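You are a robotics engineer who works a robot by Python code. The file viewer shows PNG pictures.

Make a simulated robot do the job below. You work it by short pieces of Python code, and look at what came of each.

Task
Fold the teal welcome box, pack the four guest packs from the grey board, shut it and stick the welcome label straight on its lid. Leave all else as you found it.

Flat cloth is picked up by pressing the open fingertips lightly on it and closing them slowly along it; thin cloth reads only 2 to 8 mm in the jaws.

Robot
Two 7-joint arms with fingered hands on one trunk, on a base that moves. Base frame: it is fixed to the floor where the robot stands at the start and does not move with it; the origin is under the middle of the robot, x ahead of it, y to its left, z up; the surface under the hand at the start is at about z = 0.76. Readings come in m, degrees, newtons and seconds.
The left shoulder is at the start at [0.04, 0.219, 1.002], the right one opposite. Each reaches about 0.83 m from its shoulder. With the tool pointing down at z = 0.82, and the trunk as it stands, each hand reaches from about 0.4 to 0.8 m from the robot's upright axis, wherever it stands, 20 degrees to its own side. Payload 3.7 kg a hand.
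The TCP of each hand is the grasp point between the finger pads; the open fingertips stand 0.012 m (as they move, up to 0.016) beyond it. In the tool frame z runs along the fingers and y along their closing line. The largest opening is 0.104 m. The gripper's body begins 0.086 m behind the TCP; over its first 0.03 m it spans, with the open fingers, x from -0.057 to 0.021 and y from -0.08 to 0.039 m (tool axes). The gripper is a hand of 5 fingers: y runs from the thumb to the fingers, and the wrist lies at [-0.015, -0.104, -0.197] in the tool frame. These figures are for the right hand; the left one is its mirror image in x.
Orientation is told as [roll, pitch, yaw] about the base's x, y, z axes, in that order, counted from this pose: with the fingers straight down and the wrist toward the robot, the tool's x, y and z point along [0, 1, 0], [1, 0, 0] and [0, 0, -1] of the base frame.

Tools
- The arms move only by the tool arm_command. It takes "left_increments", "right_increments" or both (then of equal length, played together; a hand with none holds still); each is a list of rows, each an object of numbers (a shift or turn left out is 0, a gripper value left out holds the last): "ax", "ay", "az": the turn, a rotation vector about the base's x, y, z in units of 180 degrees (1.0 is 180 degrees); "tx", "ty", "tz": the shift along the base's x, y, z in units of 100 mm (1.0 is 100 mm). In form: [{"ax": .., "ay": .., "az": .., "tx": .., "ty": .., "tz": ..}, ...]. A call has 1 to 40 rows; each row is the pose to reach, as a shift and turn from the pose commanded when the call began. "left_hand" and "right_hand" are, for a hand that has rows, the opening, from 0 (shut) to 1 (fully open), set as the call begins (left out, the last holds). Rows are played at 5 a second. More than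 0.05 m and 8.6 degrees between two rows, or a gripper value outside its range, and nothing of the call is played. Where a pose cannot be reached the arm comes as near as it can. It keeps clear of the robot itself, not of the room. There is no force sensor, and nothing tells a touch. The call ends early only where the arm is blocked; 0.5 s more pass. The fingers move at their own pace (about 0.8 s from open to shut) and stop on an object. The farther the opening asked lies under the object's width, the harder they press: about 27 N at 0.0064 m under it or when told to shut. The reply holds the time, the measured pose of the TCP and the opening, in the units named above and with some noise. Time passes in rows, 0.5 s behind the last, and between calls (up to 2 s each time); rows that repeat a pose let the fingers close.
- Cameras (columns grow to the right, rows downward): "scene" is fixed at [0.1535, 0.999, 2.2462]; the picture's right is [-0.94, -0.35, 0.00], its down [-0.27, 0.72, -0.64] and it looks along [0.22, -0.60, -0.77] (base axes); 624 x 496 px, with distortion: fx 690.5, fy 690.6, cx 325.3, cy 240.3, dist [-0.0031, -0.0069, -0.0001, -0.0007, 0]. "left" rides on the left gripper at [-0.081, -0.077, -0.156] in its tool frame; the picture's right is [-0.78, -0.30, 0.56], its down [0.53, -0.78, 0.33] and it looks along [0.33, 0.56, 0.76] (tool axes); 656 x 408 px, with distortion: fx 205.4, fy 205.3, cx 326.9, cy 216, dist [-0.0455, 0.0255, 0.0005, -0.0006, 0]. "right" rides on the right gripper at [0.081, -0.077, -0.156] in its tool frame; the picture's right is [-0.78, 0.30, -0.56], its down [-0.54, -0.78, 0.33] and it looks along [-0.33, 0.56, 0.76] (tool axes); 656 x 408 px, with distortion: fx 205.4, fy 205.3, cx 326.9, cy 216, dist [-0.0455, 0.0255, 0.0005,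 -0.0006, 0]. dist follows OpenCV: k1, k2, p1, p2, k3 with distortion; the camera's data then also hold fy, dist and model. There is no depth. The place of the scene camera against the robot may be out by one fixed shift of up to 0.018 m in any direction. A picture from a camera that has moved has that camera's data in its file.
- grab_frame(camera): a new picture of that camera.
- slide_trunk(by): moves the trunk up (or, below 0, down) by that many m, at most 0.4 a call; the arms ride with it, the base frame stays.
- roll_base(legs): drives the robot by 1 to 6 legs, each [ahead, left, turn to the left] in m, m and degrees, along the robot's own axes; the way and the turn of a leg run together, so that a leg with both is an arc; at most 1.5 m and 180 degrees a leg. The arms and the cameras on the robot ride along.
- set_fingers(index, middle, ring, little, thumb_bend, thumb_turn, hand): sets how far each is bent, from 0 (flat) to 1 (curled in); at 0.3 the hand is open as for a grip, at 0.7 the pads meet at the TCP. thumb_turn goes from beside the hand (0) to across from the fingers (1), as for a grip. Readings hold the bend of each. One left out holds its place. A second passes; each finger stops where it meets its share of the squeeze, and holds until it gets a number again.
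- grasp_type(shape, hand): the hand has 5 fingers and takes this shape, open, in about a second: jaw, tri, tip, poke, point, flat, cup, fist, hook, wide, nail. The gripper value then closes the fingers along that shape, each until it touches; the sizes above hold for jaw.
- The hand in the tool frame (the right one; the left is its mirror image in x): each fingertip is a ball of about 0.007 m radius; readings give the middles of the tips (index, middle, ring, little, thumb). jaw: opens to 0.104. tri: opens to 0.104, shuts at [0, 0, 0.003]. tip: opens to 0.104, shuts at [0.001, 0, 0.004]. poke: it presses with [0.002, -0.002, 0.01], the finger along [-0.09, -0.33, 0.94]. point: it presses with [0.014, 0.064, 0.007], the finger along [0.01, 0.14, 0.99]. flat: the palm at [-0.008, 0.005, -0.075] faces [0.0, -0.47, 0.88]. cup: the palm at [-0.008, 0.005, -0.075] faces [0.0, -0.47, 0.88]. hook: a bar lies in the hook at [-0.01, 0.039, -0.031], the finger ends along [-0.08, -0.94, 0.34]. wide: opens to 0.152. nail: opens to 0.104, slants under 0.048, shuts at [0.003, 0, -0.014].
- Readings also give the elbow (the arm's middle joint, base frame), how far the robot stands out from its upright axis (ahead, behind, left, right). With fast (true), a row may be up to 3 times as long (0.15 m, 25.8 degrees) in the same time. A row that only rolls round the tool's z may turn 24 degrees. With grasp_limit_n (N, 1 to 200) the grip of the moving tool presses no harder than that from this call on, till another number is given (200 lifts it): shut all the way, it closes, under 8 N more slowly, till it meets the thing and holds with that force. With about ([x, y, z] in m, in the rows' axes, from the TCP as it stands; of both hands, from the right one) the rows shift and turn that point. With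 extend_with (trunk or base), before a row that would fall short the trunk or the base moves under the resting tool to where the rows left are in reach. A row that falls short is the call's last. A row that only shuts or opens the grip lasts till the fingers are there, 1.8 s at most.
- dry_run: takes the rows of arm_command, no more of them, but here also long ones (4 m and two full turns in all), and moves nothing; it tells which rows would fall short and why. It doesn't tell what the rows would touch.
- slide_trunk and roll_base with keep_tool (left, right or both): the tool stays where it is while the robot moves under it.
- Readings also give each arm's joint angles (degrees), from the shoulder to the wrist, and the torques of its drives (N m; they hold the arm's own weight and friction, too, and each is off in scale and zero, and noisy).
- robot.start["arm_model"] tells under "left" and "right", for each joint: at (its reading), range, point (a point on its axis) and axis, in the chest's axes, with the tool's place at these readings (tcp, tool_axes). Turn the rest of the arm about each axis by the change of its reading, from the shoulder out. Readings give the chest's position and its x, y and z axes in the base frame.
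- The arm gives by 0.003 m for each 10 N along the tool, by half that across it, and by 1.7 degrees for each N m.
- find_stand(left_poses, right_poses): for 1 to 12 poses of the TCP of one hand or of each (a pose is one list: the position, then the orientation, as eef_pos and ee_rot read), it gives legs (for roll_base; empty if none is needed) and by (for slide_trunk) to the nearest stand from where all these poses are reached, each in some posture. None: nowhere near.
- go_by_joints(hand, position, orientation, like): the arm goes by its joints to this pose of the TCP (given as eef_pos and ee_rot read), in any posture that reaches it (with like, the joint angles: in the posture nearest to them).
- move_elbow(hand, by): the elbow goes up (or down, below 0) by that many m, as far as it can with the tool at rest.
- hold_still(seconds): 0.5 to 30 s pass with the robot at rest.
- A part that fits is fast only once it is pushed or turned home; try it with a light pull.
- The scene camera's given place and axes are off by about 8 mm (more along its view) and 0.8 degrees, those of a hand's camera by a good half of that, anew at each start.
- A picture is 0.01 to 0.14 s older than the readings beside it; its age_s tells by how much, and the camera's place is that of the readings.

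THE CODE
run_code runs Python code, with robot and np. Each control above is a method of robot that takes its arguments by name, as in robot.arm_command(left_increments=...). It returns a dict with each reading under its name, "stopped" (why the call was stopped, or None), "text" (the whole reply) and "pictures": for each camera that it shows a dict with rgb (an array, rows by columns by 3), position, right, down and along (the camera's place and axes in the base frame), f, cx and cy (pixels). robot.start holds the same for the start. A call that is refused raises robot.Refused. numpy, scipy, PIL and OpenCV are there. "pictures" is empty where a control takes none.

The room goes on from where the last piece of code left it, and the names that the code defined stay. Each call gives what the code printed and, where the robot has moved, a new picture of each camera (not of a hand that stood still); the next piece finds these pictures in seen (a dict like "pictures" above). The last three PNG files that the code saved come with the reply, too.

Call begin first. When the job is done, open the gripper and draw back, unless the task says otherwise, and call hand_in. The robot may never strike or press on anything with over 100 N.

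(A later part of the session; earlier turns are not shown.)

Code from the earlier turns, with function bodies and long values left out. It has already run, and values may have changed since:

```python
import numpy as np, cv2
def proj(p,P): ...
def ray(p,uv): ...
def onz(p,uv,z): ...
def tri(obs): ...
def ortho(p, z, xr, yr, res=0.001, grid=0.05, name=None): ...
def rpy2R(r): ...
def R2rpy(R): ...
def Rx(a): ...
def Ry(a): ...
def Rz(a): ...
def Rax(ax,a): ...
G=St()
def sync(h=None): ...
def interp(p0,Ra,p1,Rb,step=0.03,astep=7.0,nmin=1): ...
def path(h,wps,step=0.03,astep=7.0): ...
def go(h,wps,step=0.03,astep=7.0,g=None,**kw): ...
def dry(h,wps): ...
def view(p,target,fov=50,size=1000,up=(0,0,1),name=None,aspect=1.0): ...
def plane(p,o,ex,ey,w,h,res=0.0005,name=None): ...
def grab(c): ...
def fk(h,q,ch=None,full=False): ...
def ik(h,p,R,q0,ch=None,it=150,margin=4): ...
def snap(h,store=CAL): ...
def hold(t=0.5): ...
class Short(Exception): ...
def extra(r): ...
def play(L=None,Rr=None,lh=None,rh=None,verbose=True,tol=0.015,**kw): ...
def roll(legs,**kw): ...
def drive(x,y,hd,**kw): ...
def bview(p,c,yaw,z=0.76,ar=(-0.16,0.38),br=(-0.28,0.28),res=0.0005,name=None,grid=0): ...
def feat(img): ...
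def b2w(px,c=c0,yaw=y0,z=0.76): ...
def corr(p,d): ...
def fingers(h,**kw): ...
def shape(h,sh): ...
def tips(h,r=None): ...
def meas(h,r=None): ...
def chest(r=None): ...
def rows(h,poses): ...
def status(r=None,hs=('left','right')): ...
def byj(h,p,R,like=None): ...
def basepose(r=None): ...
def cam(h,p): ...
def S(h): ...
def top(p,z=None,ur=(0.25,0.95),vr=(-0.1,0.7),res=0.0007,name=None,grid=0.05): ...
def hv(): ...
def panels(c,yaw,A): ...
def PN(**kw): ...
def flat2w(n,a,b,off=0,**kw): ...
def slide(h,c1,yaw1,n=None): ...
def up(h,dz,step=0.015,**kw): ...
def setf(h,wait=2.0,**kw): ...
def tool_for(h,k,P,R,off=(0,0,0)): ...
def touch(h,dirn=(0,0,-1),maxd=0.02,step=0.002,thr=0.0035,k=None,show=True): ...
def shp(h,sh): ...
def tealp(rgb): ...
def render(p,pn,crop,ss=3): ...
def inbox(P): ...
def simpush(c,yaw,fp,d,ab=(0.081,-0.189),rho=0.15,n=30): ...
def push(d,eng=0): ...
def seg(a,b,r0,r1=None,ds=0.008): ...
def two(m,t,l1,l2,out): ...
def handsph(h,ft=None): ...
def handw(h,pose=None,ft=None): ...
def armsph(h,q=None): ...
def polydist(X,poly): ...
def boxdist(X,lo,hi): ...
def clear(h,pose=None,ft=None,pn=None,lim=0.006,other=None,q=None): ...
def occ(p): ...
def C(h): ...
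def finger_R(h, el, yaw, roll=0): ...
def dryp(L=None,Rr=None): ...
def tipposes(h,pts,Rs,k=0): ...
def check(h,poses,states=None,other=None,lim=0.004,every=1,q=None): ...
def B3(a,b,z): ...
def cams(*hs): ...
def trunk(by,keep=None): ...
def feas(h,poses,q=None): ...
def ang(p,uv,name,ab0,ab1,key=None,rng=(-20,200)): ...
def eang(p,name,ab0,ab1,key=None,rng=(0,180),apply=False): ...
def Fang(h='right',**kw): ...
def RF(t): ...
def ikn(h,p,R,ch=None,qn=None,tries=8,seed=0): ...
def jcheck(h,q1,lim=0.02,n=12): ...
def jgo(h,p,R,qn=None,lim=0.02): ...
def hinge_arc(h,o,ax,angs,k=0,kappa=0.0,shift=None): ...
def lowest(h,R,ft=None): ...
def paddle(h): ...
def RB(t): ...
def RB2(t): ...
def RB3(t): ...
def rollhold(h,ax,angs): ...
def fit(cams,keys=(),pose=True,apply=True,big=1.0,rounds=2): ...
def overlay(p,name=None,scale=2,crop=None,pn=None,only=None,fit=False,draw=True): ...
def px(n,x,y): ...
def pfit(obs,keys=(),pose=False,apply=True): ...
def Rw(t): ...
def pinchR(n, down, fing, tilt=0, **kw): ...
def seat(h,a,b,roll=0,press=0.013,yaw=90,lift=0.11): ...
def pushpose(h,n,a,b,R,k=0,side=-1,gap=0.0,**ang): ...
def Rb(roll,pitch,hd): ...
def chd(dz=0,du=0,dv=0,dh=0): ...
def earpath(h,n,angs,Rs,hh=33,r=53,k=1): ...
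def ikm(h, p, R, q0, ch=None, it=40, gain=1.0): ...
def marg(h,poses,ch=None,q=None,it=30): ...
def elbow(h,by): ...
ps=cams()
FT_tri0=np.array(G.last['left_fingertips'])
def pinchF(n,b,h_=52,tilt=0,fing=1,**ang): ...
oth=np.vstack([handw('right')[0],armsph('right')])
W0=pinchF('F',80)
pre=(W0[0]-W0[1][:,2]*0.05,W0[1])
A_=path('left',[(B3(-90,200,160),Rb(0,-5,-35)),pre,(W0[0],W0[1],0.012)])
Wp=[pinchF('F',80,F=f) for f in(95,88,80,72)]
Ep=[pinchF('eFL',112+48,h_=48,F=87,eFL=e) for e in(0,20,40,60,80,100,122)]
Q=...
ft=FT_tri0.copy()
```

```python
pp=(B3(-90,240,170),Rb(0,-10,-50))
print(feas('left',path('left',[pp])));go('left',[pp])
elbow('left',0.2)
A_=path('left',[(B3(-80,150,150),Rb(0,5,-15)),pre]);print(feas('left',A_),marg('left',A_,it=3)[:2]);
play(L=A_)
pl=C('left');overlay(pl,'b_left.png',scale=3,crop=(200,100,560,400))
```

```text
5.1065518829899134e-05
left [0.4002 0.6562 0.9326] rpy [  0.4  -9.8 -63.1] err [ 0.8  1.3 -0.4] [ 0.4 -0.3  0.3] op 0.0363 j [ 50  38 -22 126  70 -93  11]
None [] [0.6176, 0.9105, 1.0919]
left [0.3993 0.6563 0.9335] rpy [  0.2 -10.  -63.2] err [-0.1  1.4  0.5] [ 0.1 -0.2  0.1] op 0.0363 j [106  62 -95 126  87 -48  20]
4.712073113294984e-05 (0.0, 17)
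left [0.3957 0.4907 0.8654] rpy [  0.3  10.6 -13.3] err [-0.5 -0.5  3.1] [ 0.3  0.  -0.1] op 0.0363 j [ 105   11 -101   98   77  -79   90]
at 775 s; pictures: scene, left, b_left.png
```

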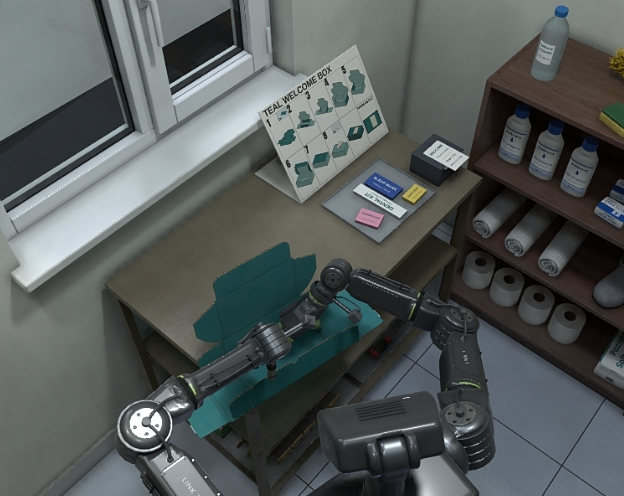

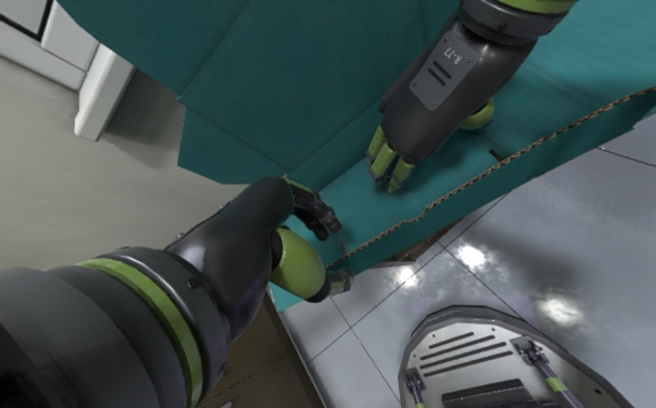

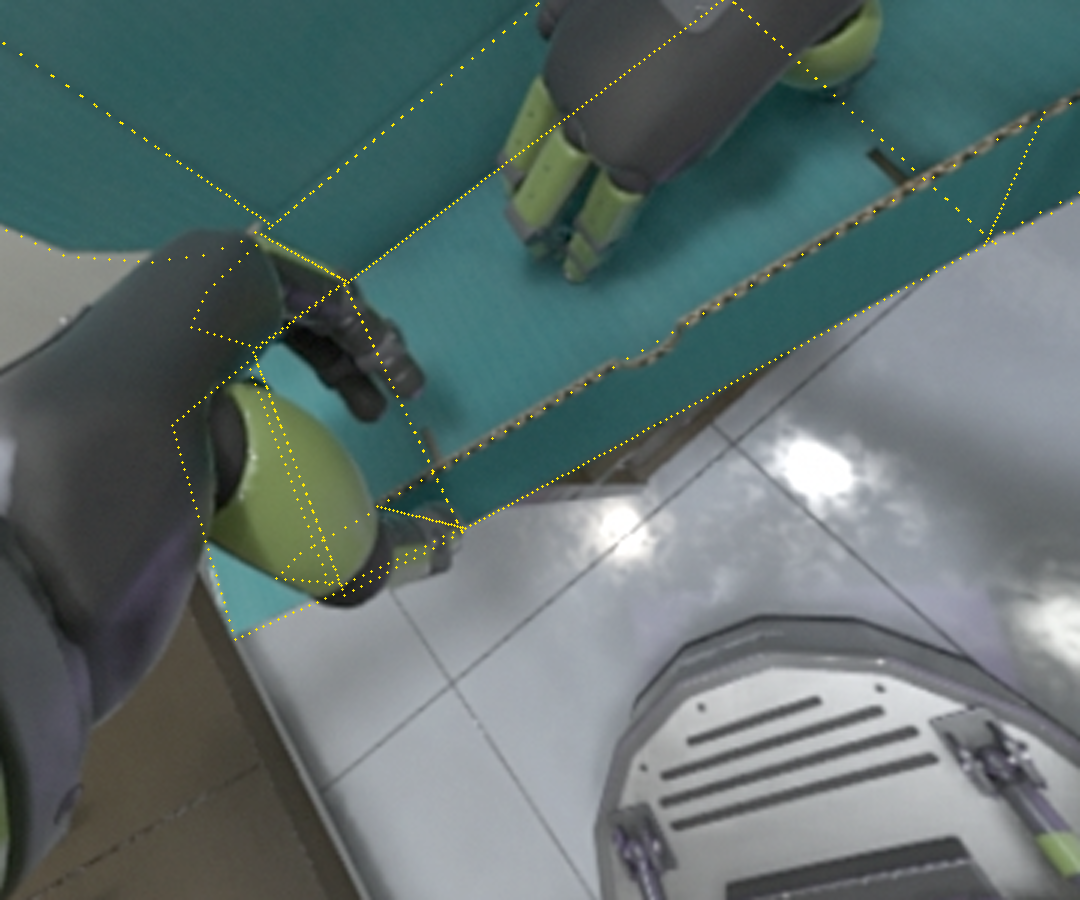

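```python
def grip(h,g,t=1.2,**kw):
    go(h,[(None,None)],g=g,verbose=False,**kw);hold(t);return G.last[h+'_opening']
go('left',[(W0[0],W0[1],0.012)]);print(grip('left',0.0),np.array(G.last['left_fingertips'])[[0,1,4]])
play(L=[pinchF('F',80,F=f) for f in np.linspace(100.5,76,10)[1:]]);hold(2)
print('held',Fang('left',rng=(60,110)),Fang('right',rng=(60,110)))
play(L=[pinchF('F',80,F=f) for f in np.linspace(76,86,6)[1:]])
grip('left',0.35);hold(2)
print('rest',Fang('left',rng=(60,110)),Fang('right',rng=(60,110)));hold(5)
print('rest',Fang('left',rng=(60,110)),Fang('right',rng=(60,110)))
```

```text
left [0.3856 0.4937 0.8137] rpy [  0.3  10.6 -13.3] err [-1.8  0.4  0.6] [ 0.3  0.  -0.1] op 0.0363 j [ 101   11 -106  101   71  -76   95]
0.0 [[-0.0114  0.004   0.0036]
 [ 0.0107  0.0047  0.0041]
 [ 0.0005 -0.0071  0.0021]]
left [0.3675 0.4977 0.8121] rpy [ -0.2 -14.1 -13.4] err [ 1.6 -0.7 -0.4] [-0.2 -0.1 -0.2] op 0.001 j [ 104    5 -114  118   45  -88  123]
held (73.5, 0.35) (74.5, 0.19)
left [0.3766 0.4956 0.8132] rpy [ -0.   -4.2 -13.5] err [ 1.9 -0.7 -0.7] [-0.  -0.2 -0.2] op 0.0008 j [ 103    9 -110  113   55  -80  112]
rest (86.5, 0.34) (87.5, 0.27)
rest (87.0, 0.34) (87.5, 0.26)
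at 795 s; pictures: scene, left
```

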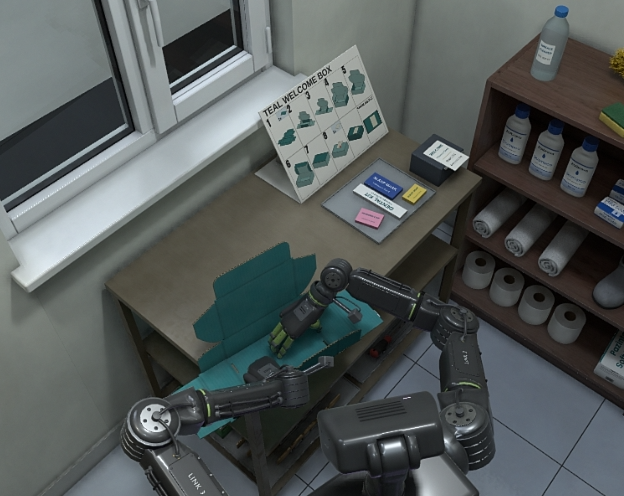

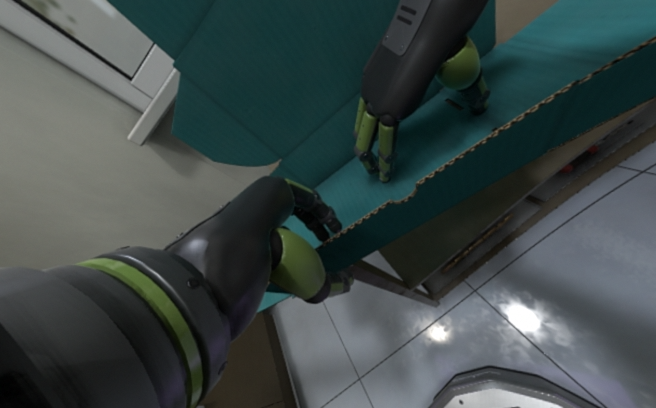

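```python
G.A['F']=87
EP=lambda e,F=86,n='eFL',r=46,h_=44:pinchF(n,112+r,h_=h_,F=F,eFL=e)
go('left',[EP(2,87)],step=0.015);print(grip('left',0.0))
play(L=[EP(e) for e in np.linspace(2,60,16)[1:]])
print(Fang('right',rng=(60,130)),np.array(G.last['left_fingertips'])[[0,1,4]])
pl=C('left');pr=C('right')
overlay(pl,'b_left.png',pn=PN(eFL=60),scale=3,crop=(200,100,560,400));overlay(pr,'c_right.png',pn=PN(eFL=60),scale=3,crop=(220,0,520,280))
```

```text
left [0.3971 0.5721 0.8071] rpy [  0.2  -3.2 -15.6] err [1.7 0.6 1.1] [ 0.  -0.2 -0.3] op 0.0368 j [ 105   24 -115  122   50  -75  108]
0.0002
left [0.4287 0.5432 0.8096] rpy [  3.6  -2.1 -73.3] err [2.2 2.6 0.9] [-0.1 -0.2  0.1] op 0.0002 j [ 111   28 -124  106   82  -26   24]
(86.5, 0.25) [[-0.0086  0.0032  0.0038]
 [ 0.0072  0.0009  0.003 ]
 [-0.0012 -0.0087  0.0015]]
at 803 s; pictures: scene, left, b_left.png, c_right.png
```

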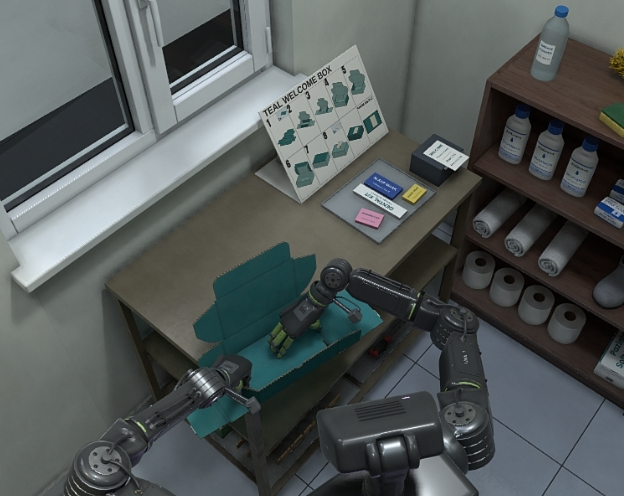

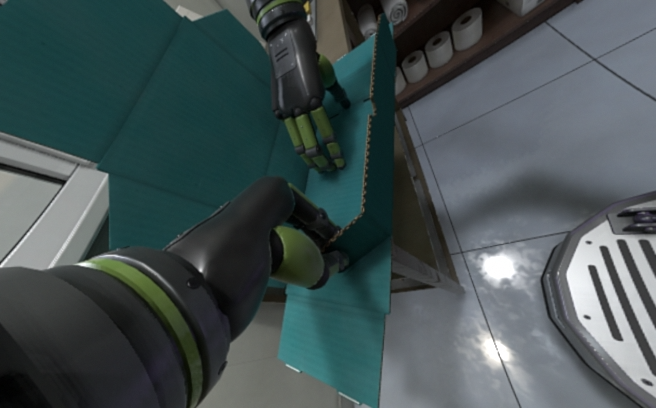

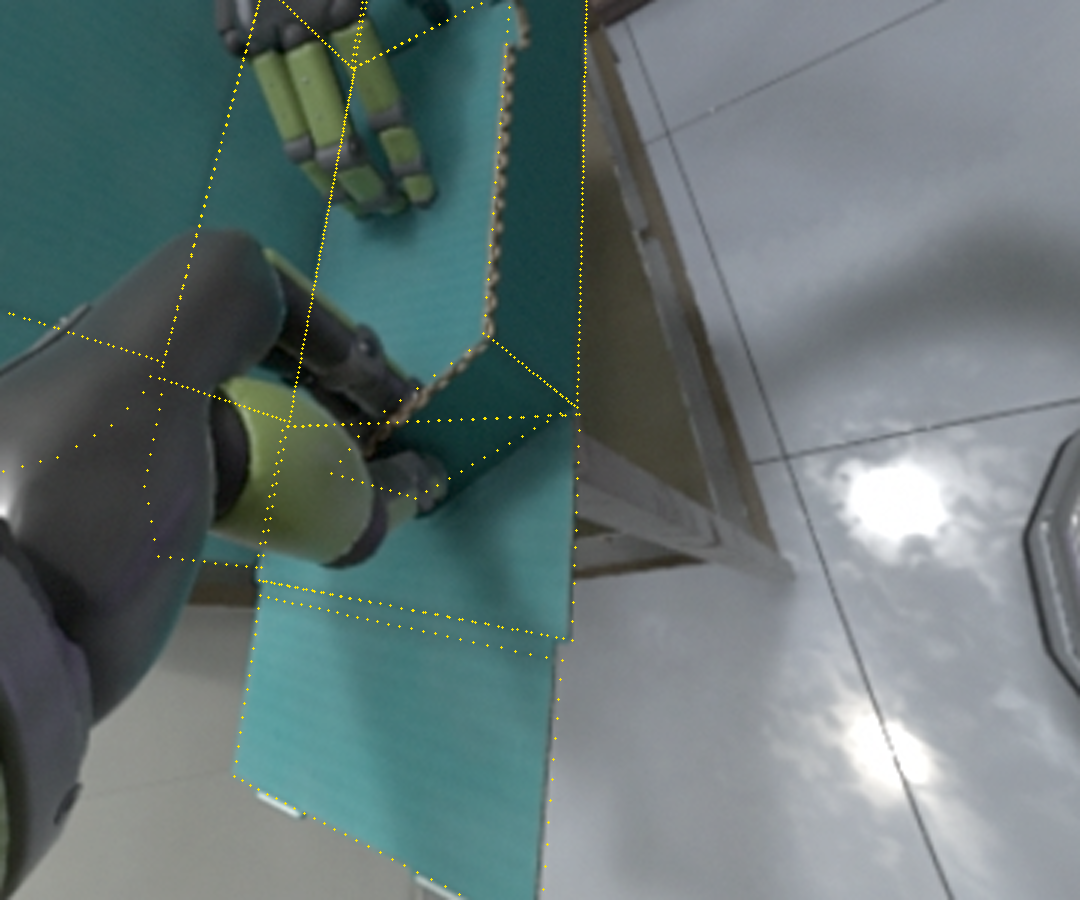

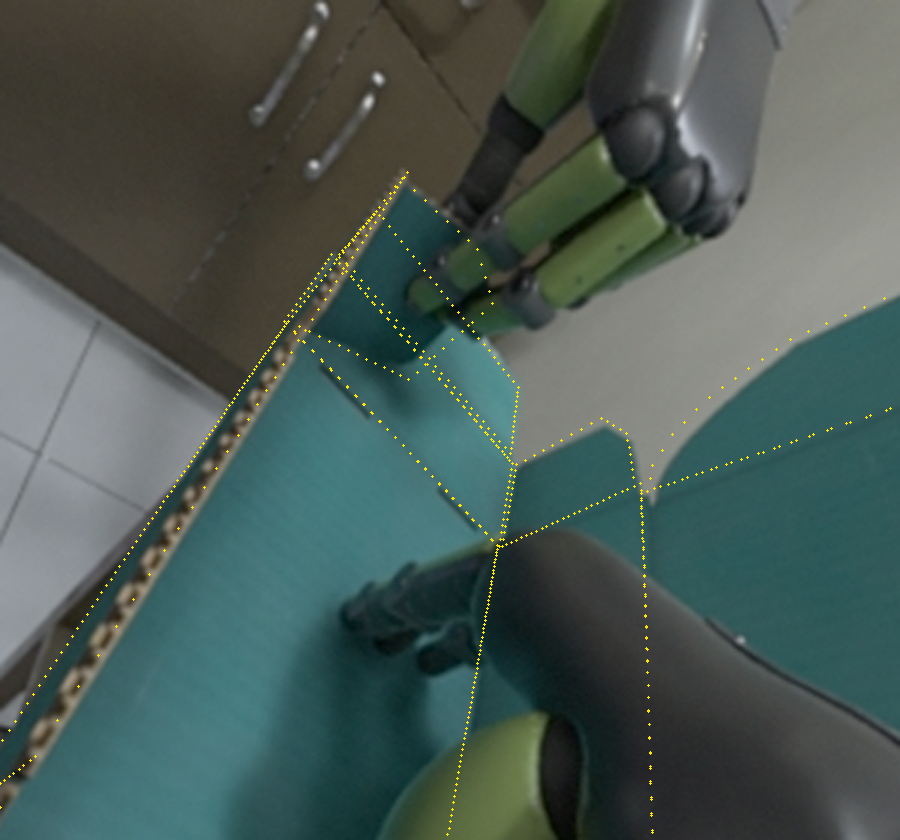

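```python
P=[EP(e) for e in np.linspace(60,128,18)[1:]];print(feas('left',P));play(L=P)
pl1=C('left');print(Fang('right',rng=(60,130)),eang(pl1,'eFL',(-145,114),(-142,150),rng=(60,150)));hold(5)
play(L=[EP(e,87) for e in np.linspace(128,94,12)[1:]])
grip('left',0.3);hold(1)
go('left',[(G.cmd['left'][0]+[0,0,0.06],None)],step=0.015)
pl=C('left');pr=C('right');print(Fang('right',rng=(60,130)),eang(pl,'eFL',(-145,114),(-142,150),rng=(60,150)),eang(pr,'eFL',(-145,114),(-142,150),rng=(60,150)))
overlay(pl1,'a_held.png',pn=PN(eFL=122),scale=3,crop=(200,100,560,400))
overlay(pl,'b_left.png',pn=PN(eFL=90),scale=3,crop=(200,100,560,400));overlay(pr,'c_right.png',pn=PN(eFL=90),scale=3,crop=(220,0,520,280))
```

```text
6.498231831249901e-05
left [0.4116 0.4903 0.8097] rpy [   3.7    2.4 -141.1] err [ 0.4 -1.1  1.3] [-0.5 -0.3  0.1] op 0.0002 j [ 90  13 -97  69 126 -71 -80]
(85.5, 0.13) (119.5, 0.38)
left [0.4286 0.5123 0.8111] rpy [   3.4    0.  -107.5] err [ 1.4 -1.2  2.8] [-0.3 -0.3 -0.2] op 0.0002 j [  97   25 -106   86  121  -47  -46]
left [0.4252 0.5129 0.8685] rpy [   3.     0.2 -107.6] err [-1.9 -0.7  0.2] [-0.  -0.  -0.3] op 0.033 j [ 102   25 -103   87  124  -52  -44]
(88.0, 0.28) (84.0, 0.4) (60.0, -0.04)
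at 820 s; pictures: scene, left, a_held.png, b_left.png, c_right.png
```

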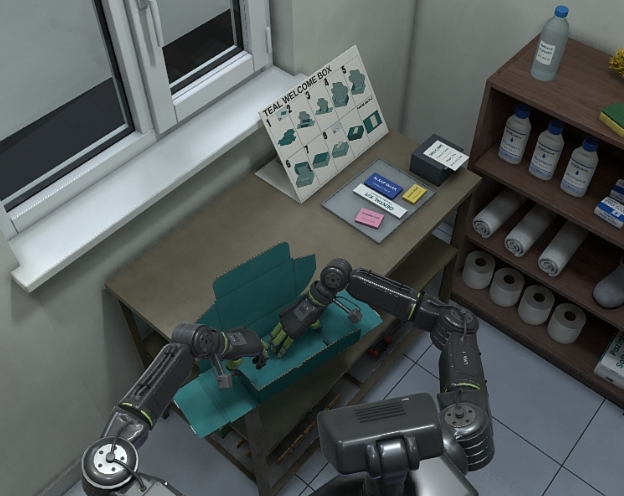

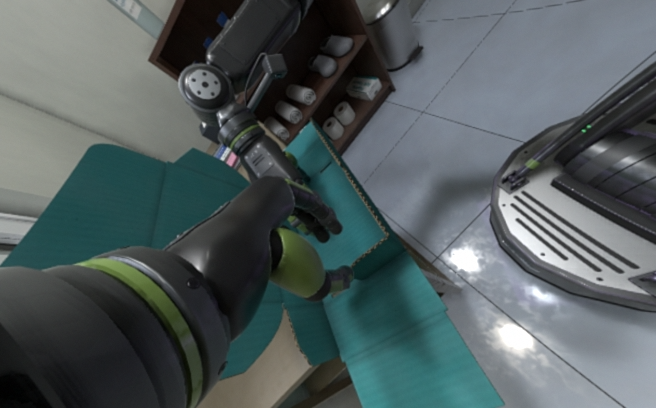

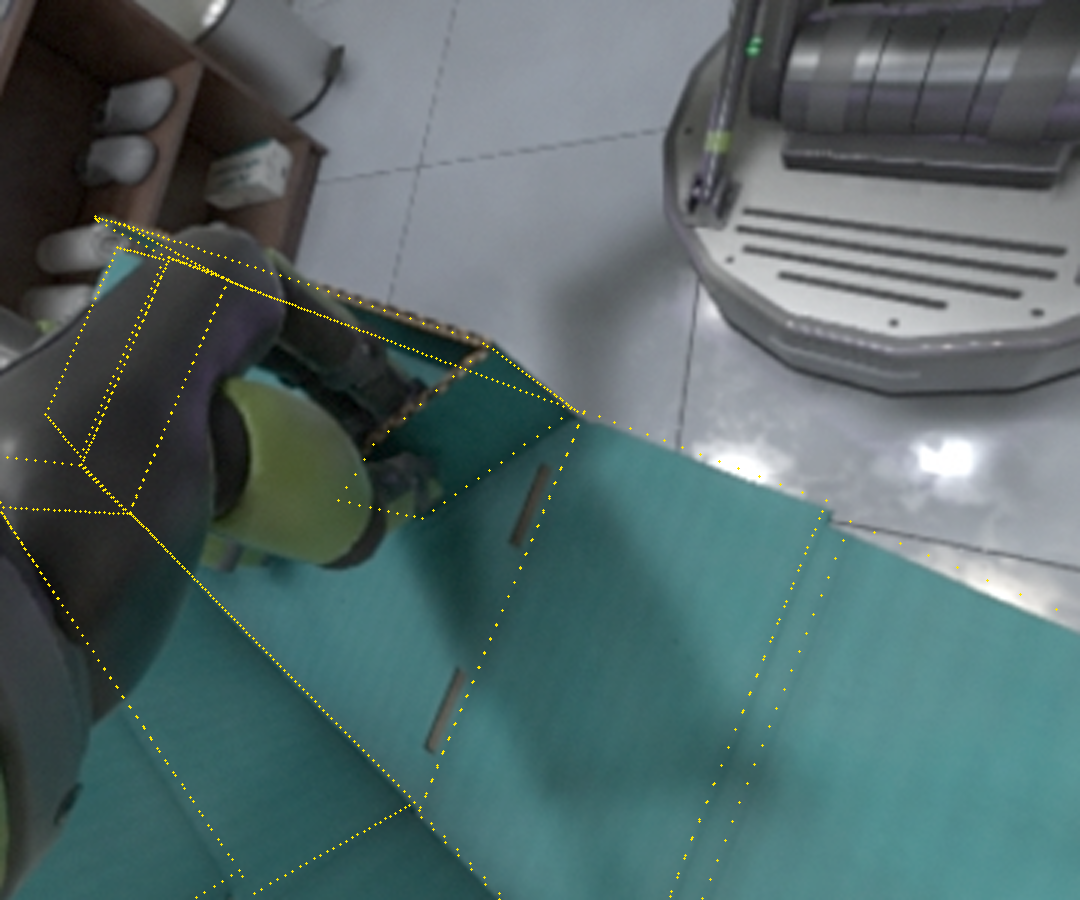

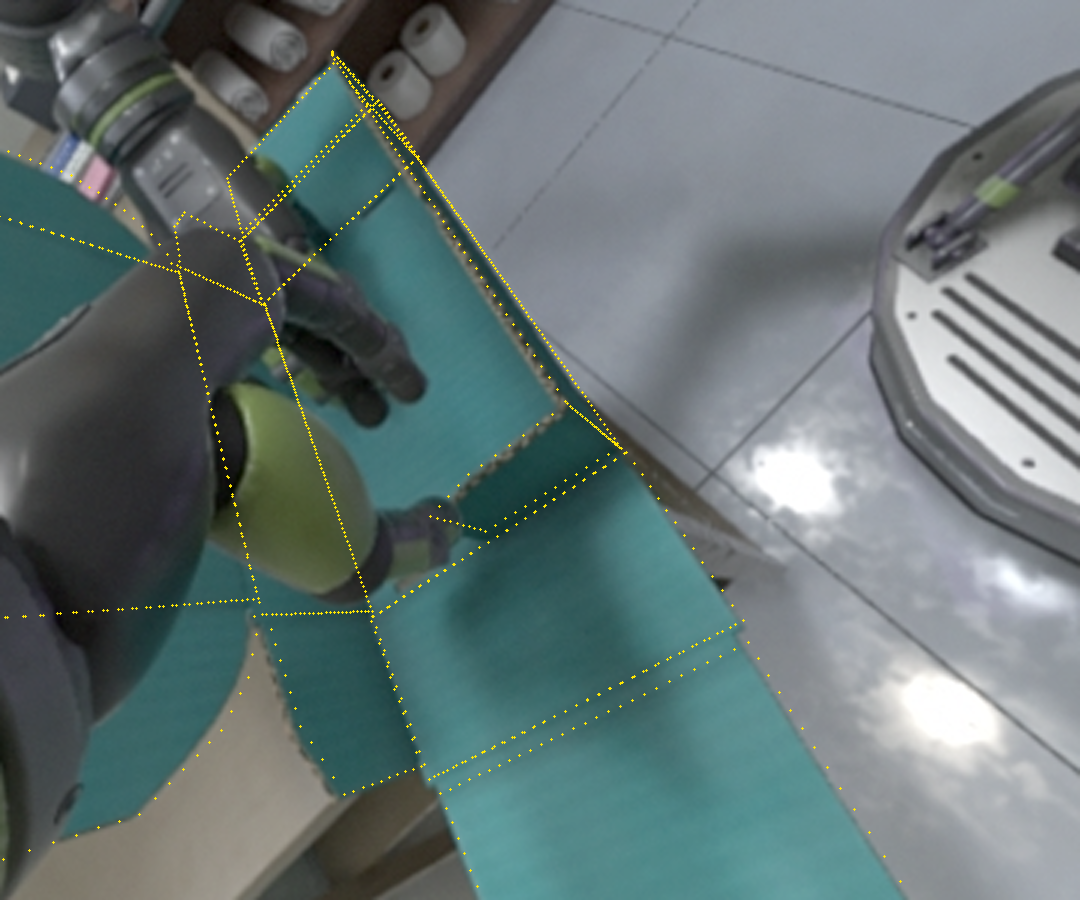

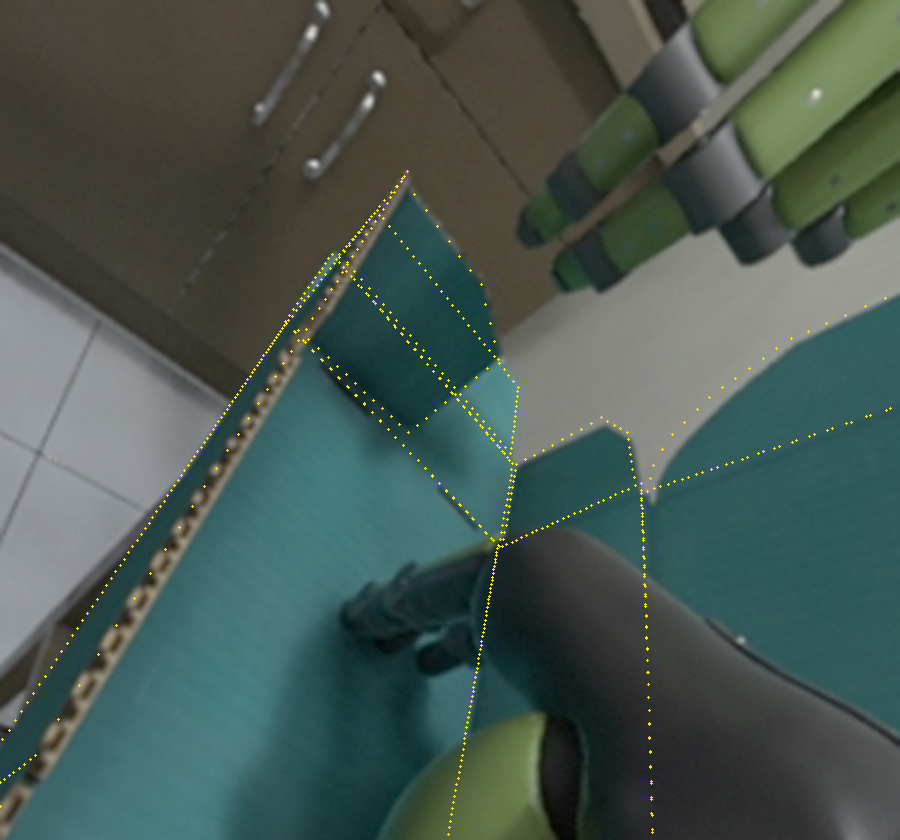

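```python
G.A['F']=88;G.A['eFL']=85
E0=EP(86,88,r=50);go('left',[(E0[0]+[0,0,0.05],E0[1]),(E0[0],E0[1],0.015)],verbose=False);grip('left',0.0)
P=[EP(e,87,r=50) for e in np.linspace(86,137,12)[1:]];print(feas('left',P));play(L=P)
pl1=C('left');print(Fang('right',rng=(60,130)),eang(pl1,'eFL',(-145,114),(-142,150),rng=(60,150)));hold(5)
play(L=[EP(e,88,r=50) for e in np.linspace(137,98,14)[1:]])
grip('left',0.3);hold(1)
go('left',[(G.cmd['left'][0]+[0,0,0.06],None)],step=0.015)
pl=C('left');print(Fang('right',rng=(60,130)),eang(pl,'eFL',(-145,114),(-142,150),rng=(60,150),apply=True))
overlay(pl,'b_left.png',scale=3,crop=(200,100,560,400))
```

```text
4.700435896311628e-06
left [0.4097 0.4845 0.8086] rpy [   1.9    2.1 -150.2] err [1.6 0.7 0.9] [0.1 0.2 0.1] op 0.0 j [ 89   7 -96  60 127 -80 -89]
(88.0, 0.39) (135.0, 0.31)
left [0.4319 0.5089 0.8093] rpy [   2.1    0.2 -111.3] err [1.3 0.1 1.6] [-0.1 -0.1 -0. ] op 0.0 j [  92   23 -100   81  120  -53  -51]
left [0.4313 0.5066 0.8696] rpy [   2.1    0.4 -111.2] err [ 0.7 -2.2  1.9] [ 0.1 -0.2  0.1] op 0.0313 j [ 99  23 -99  81 124 -58 -49]
(90.0, 0.34) (92.0, 0.36)
at 842 s; pictures: scene, left, b_left.png
```

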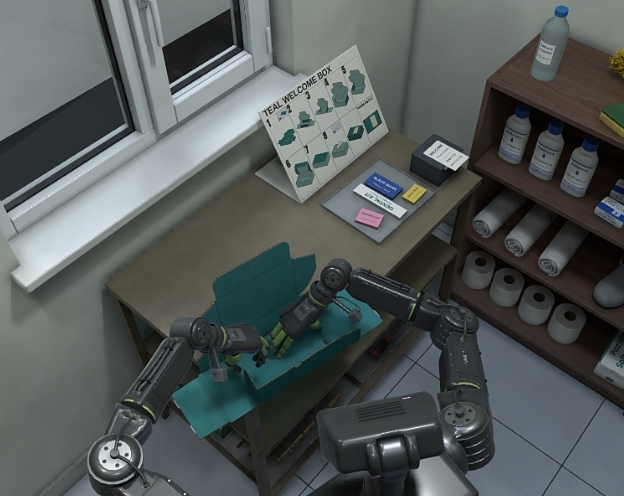

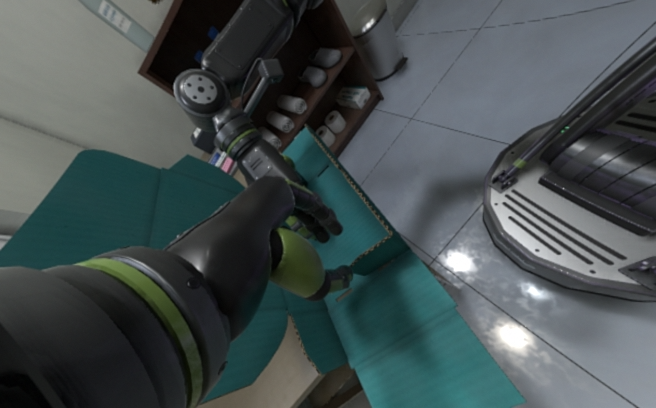

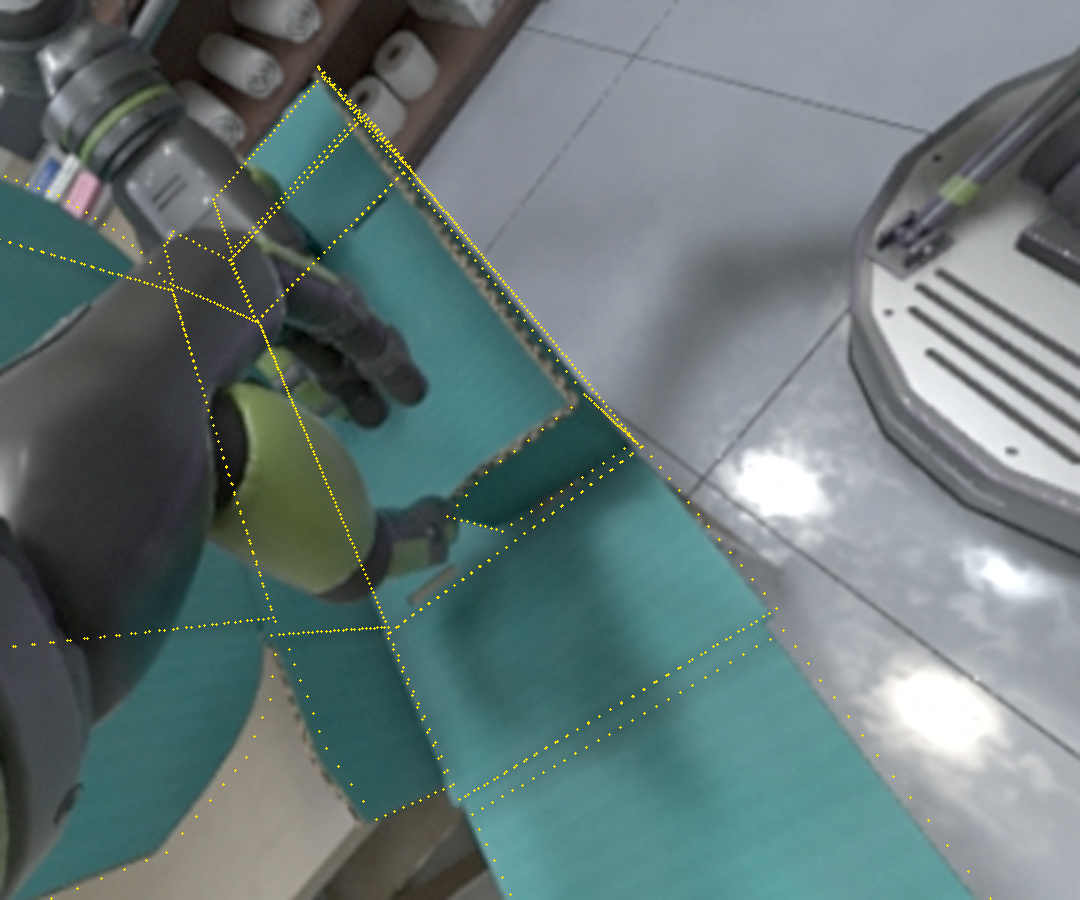

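```python
ps=cams();G.A['F']=90;fit(ps,(),pose=True)
def pinchE(n,e,r=50,h_=42,tau=0,fing=1,tilt=0,**ang):
    sa=-1 if n[1]=='F' else 1;sb=1 if n[2]=='L' else -1;ang=dict(ang);ang[n]=e;t=np.radians(tau)
    return flat2w(n,sa*(74+h_),sb*(112+r),0,**ang),pinchR(n,(-sa*np.cos(t),-sb*np.sin(t)),fing,tilt,**ang)
FTP=FT_tri0.copy();FTP[:2,1]=0.006;FTP[4,1]=-0.008
oth=np.vstack([handw('right')[0],armsph('right')])
for tau in(35,45):
  for tilt in(-20,0,20):
    es=(0,15,30,45,60,75);P=[pinchE('eBL',e,tau=tau,fing=-1,tilt=tilt) for e in es]
    o=[]
    for ch in(None,chd(0,0,0,20),chd(0.08,0,-0.1,25)):
        best=None
        for q0 in([100,25,-105,110,60,-70,100],[20,30,-10,110,60,-60,0]):
            w,m,Q=marg('left',P,ch,q=q0,it=25);s=m if w<0.002 else -int(w*1000)
            if best is None or s>best[0]:best=(s,Q)
        o.append(best[0])
        if ch is None:Q0=best[1]
    c={}
    for e,ps_ in zip(es,P):
        for k,v in clear('left',ps_,ft=FTP,pn=PN(eBL=e),other=oth,lim=0.008).items():
            if not k.startswith('eBL'):c[k]=min(c.get(k,99),v)
    print(tau,tilt,o,c,np.round(Q0[0]),np.round(Q0[-1]))
```

```text
fit [0.4335 0.4005] -13.6 {}
35 -20 [-19, -141, -2] {'eFL:thumb': 4, 'eFL:little': -2, 'eFL:ring': 1, 'eFL:ringtip': 3, 'eFL:littletip': -1} [ 67.  37. -83. 102.  17. -49. 107.] [  38.  -22.  -41.   70.  -59. -113.  113.]
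35 0 [2, 4, 15] {} [ 77.  36. -86.  90.  62. -41.  75.] [  78.    5.  -90.   88.   35. -113.  162.]
35 20 [14, 9, -15] {} [ 79.  28. -82.  67.  98. -55.  39.] [  68.   16.  -75.   99.   33. -101.  151.]
45 -20 [1, -125, 3] {'eFL:thumb': 0, 'F:palm': -8, 'eFL:palm': -6, 'F:wrist': 7, 'eFL:ring': -1, 'eFL:little': -1, 'eFL:ringtip': -5, 'eFL:littletip': -4} [ 61.  39. -77. 102.  13. -42. 113.] [  34.  -22.  -43.   74.  -62. -109.  122.]
45 0 [10, 5, 15] {'eFL:thumb': 6} [ 74.  39. -86.  89.  67. -30.  74.] [  32.  -13.  -42.   94.  -42. -105.  116.]
45 20 [13, 10, -15] {'eFL:thumb': 6} [ 73.  30. -76.  66. 105. -51.  32.] [  46.   11.  -55.  105.    2. -102.  135.]
at 842 s; pictures: none, as the robot has not moved
```

```python
EB=lambda e,B=88:pinchE('eBL',e,tau=40,fing=-1,tilt=12,B=B)
E0=EB(0);pre=(E0[0]-E0[1][:,2]*0.06,E0[1])
A_=path('left',[(B3(-30,190,140),Rb(0,0,-80)),(B3(20,220,130),rpy2R(R2rpy(E0[1])*[0.7,1,0]+[0,0,-40])),pre])
B_=interp(pre[0],pre[1],E0[0],E0[1],0.012)
print(R2rpy(E0[1]),feas('left',A_+B_+[EB(e) for e in range(0,80,10)]))
w,m,Q=marg('left',A_+B_,it=3);print(w,m)
for i,p_ in enumerate(A_+B_):
    c=clear('left',p_,other=oth,q=Q[i],lim=0.008)
    if c:print(i,len(A_),c)
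play(L=A_)
pl=C('left');overlay(pl,'b_left.png',scale=3,crop=(200,60,560,400))
```

```text
[-40.90039034  11.14598219 -21.4233482 ] 0.0002939722403472866
0.0 27
left [0.5691 0.5741 0.8479] rpy [-40.9  11.2 -21.5] err [ 1.6  0.6 -0.6] [ 0.   0.1 -0.1] op 0.0311 j [  99   35 -114   74  128  -33   30]
at 846 s; pictures: scene, left, b_left.png
```

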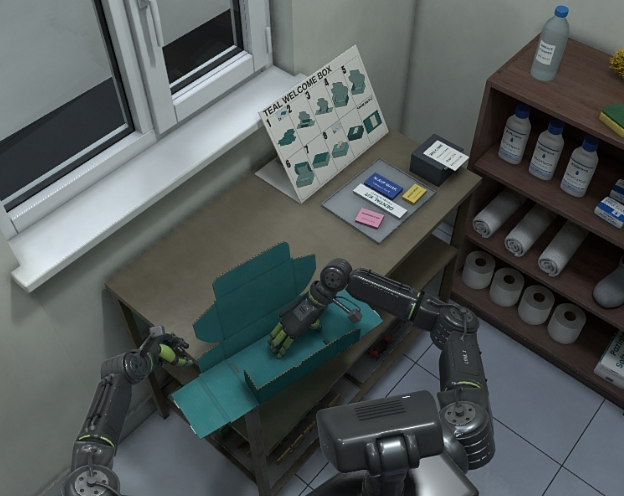

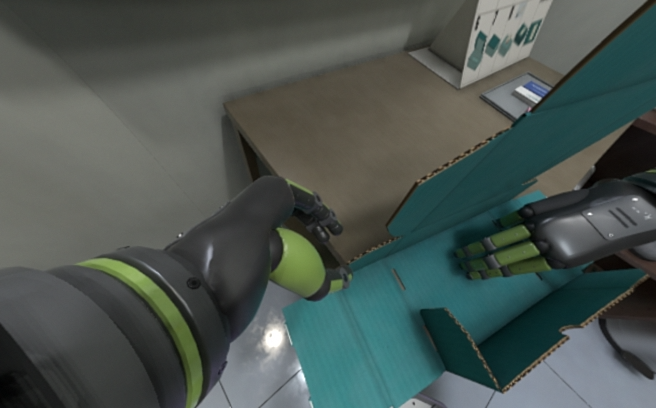

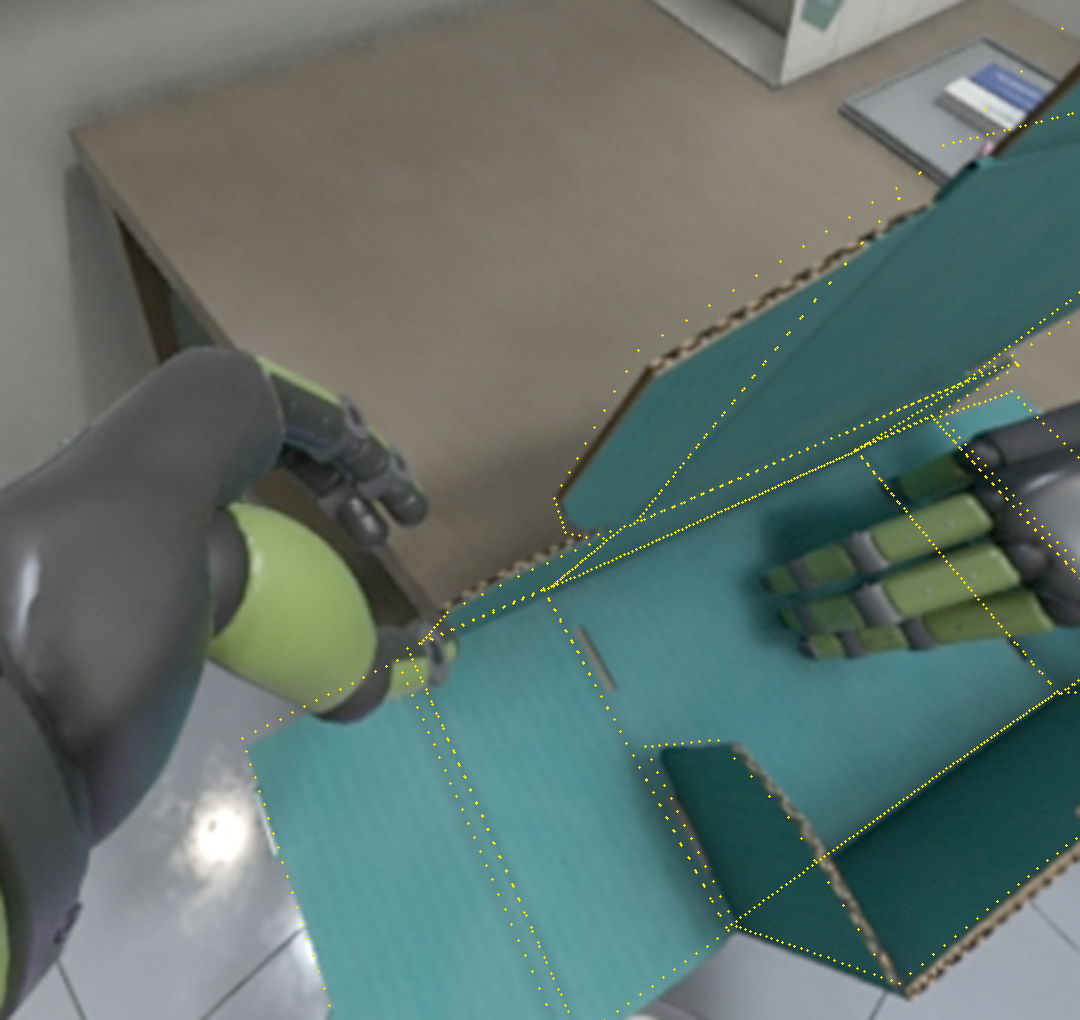

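```python
G.A['eFL']=95;G.A['lid']=-6
play(L=B_);print(grip('left',0.0),np.array(G.last['left_fingertips'])[[0,1,4]])
P=[EB(e,87) for e in np.linspace(0,70,19)[1:]];print(feas('left',P));play(L=P)
pl=C('left');overlay(pl,'b_left.png',pn=PN(eBL=65),scale=3,crop=(200,60,560,400))
pr=C('right');overlay(pr,'c_right.png',pn=PN(eBL=65),scale=3,crop=(220,0,520,280))
P=[EB(e,87) for e in (75,80,85)];print([round(feas('left',P[:i+1]),4) for i in range(3)],[clear('left',p_,pn=PN(eBL=e),other=oth) for p_,e in zip(P,(75,80,85))])
```

```text
left [0.5472 0.5414 0.8056] rpy [-40.7  11.1 -21.5] err [2.3 1.2 1.6] [ 0.2 -0.1 -0.1] op 0.0311 j [  96   31 -118   76  123  -26   36]
0.0001 [[-0.0077  0.0045  0.0038]
 [ 0.0087  0.0038  0.0033]
 [-0.0007 -0.0075  0.0016]]
0.00020045192309616316
left [0.4916 0.5231 0.808 ] rpy [-38.   10.5  49.6] err [-0.7  4.1  1.6] [-0.  -0.1  0.5] op 0.0001 j [  62   15  -71  101   20 -105  146]
[np.float64(0.0), np.float64(0.0), np.float64(0.0001)] [{'eBL:middletip': -5, 'eBL:middle': 2, 'eBL:indextip': -5, 'eBL:thumbtip': -2, 'eBL:thumb': 1, 'eBL:index': 1}, {'eBL:middletip': -5, 'eBL:middle': 2, 'eBL:indextip': -5, 'eBL:thumbtip': -2, 'eBL:thumb': 1, 'eBL:index': 1}, {'eBL:middletip': -5, 'eBL:middle': 2, 'eBL:indextip': -5, 'eBL:thumbtip': -1, 'eBL:thumb': 1, 'eBL:index': 1}]
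at 857 s; pictures: scene, left, b_left.png, c_right.png
```

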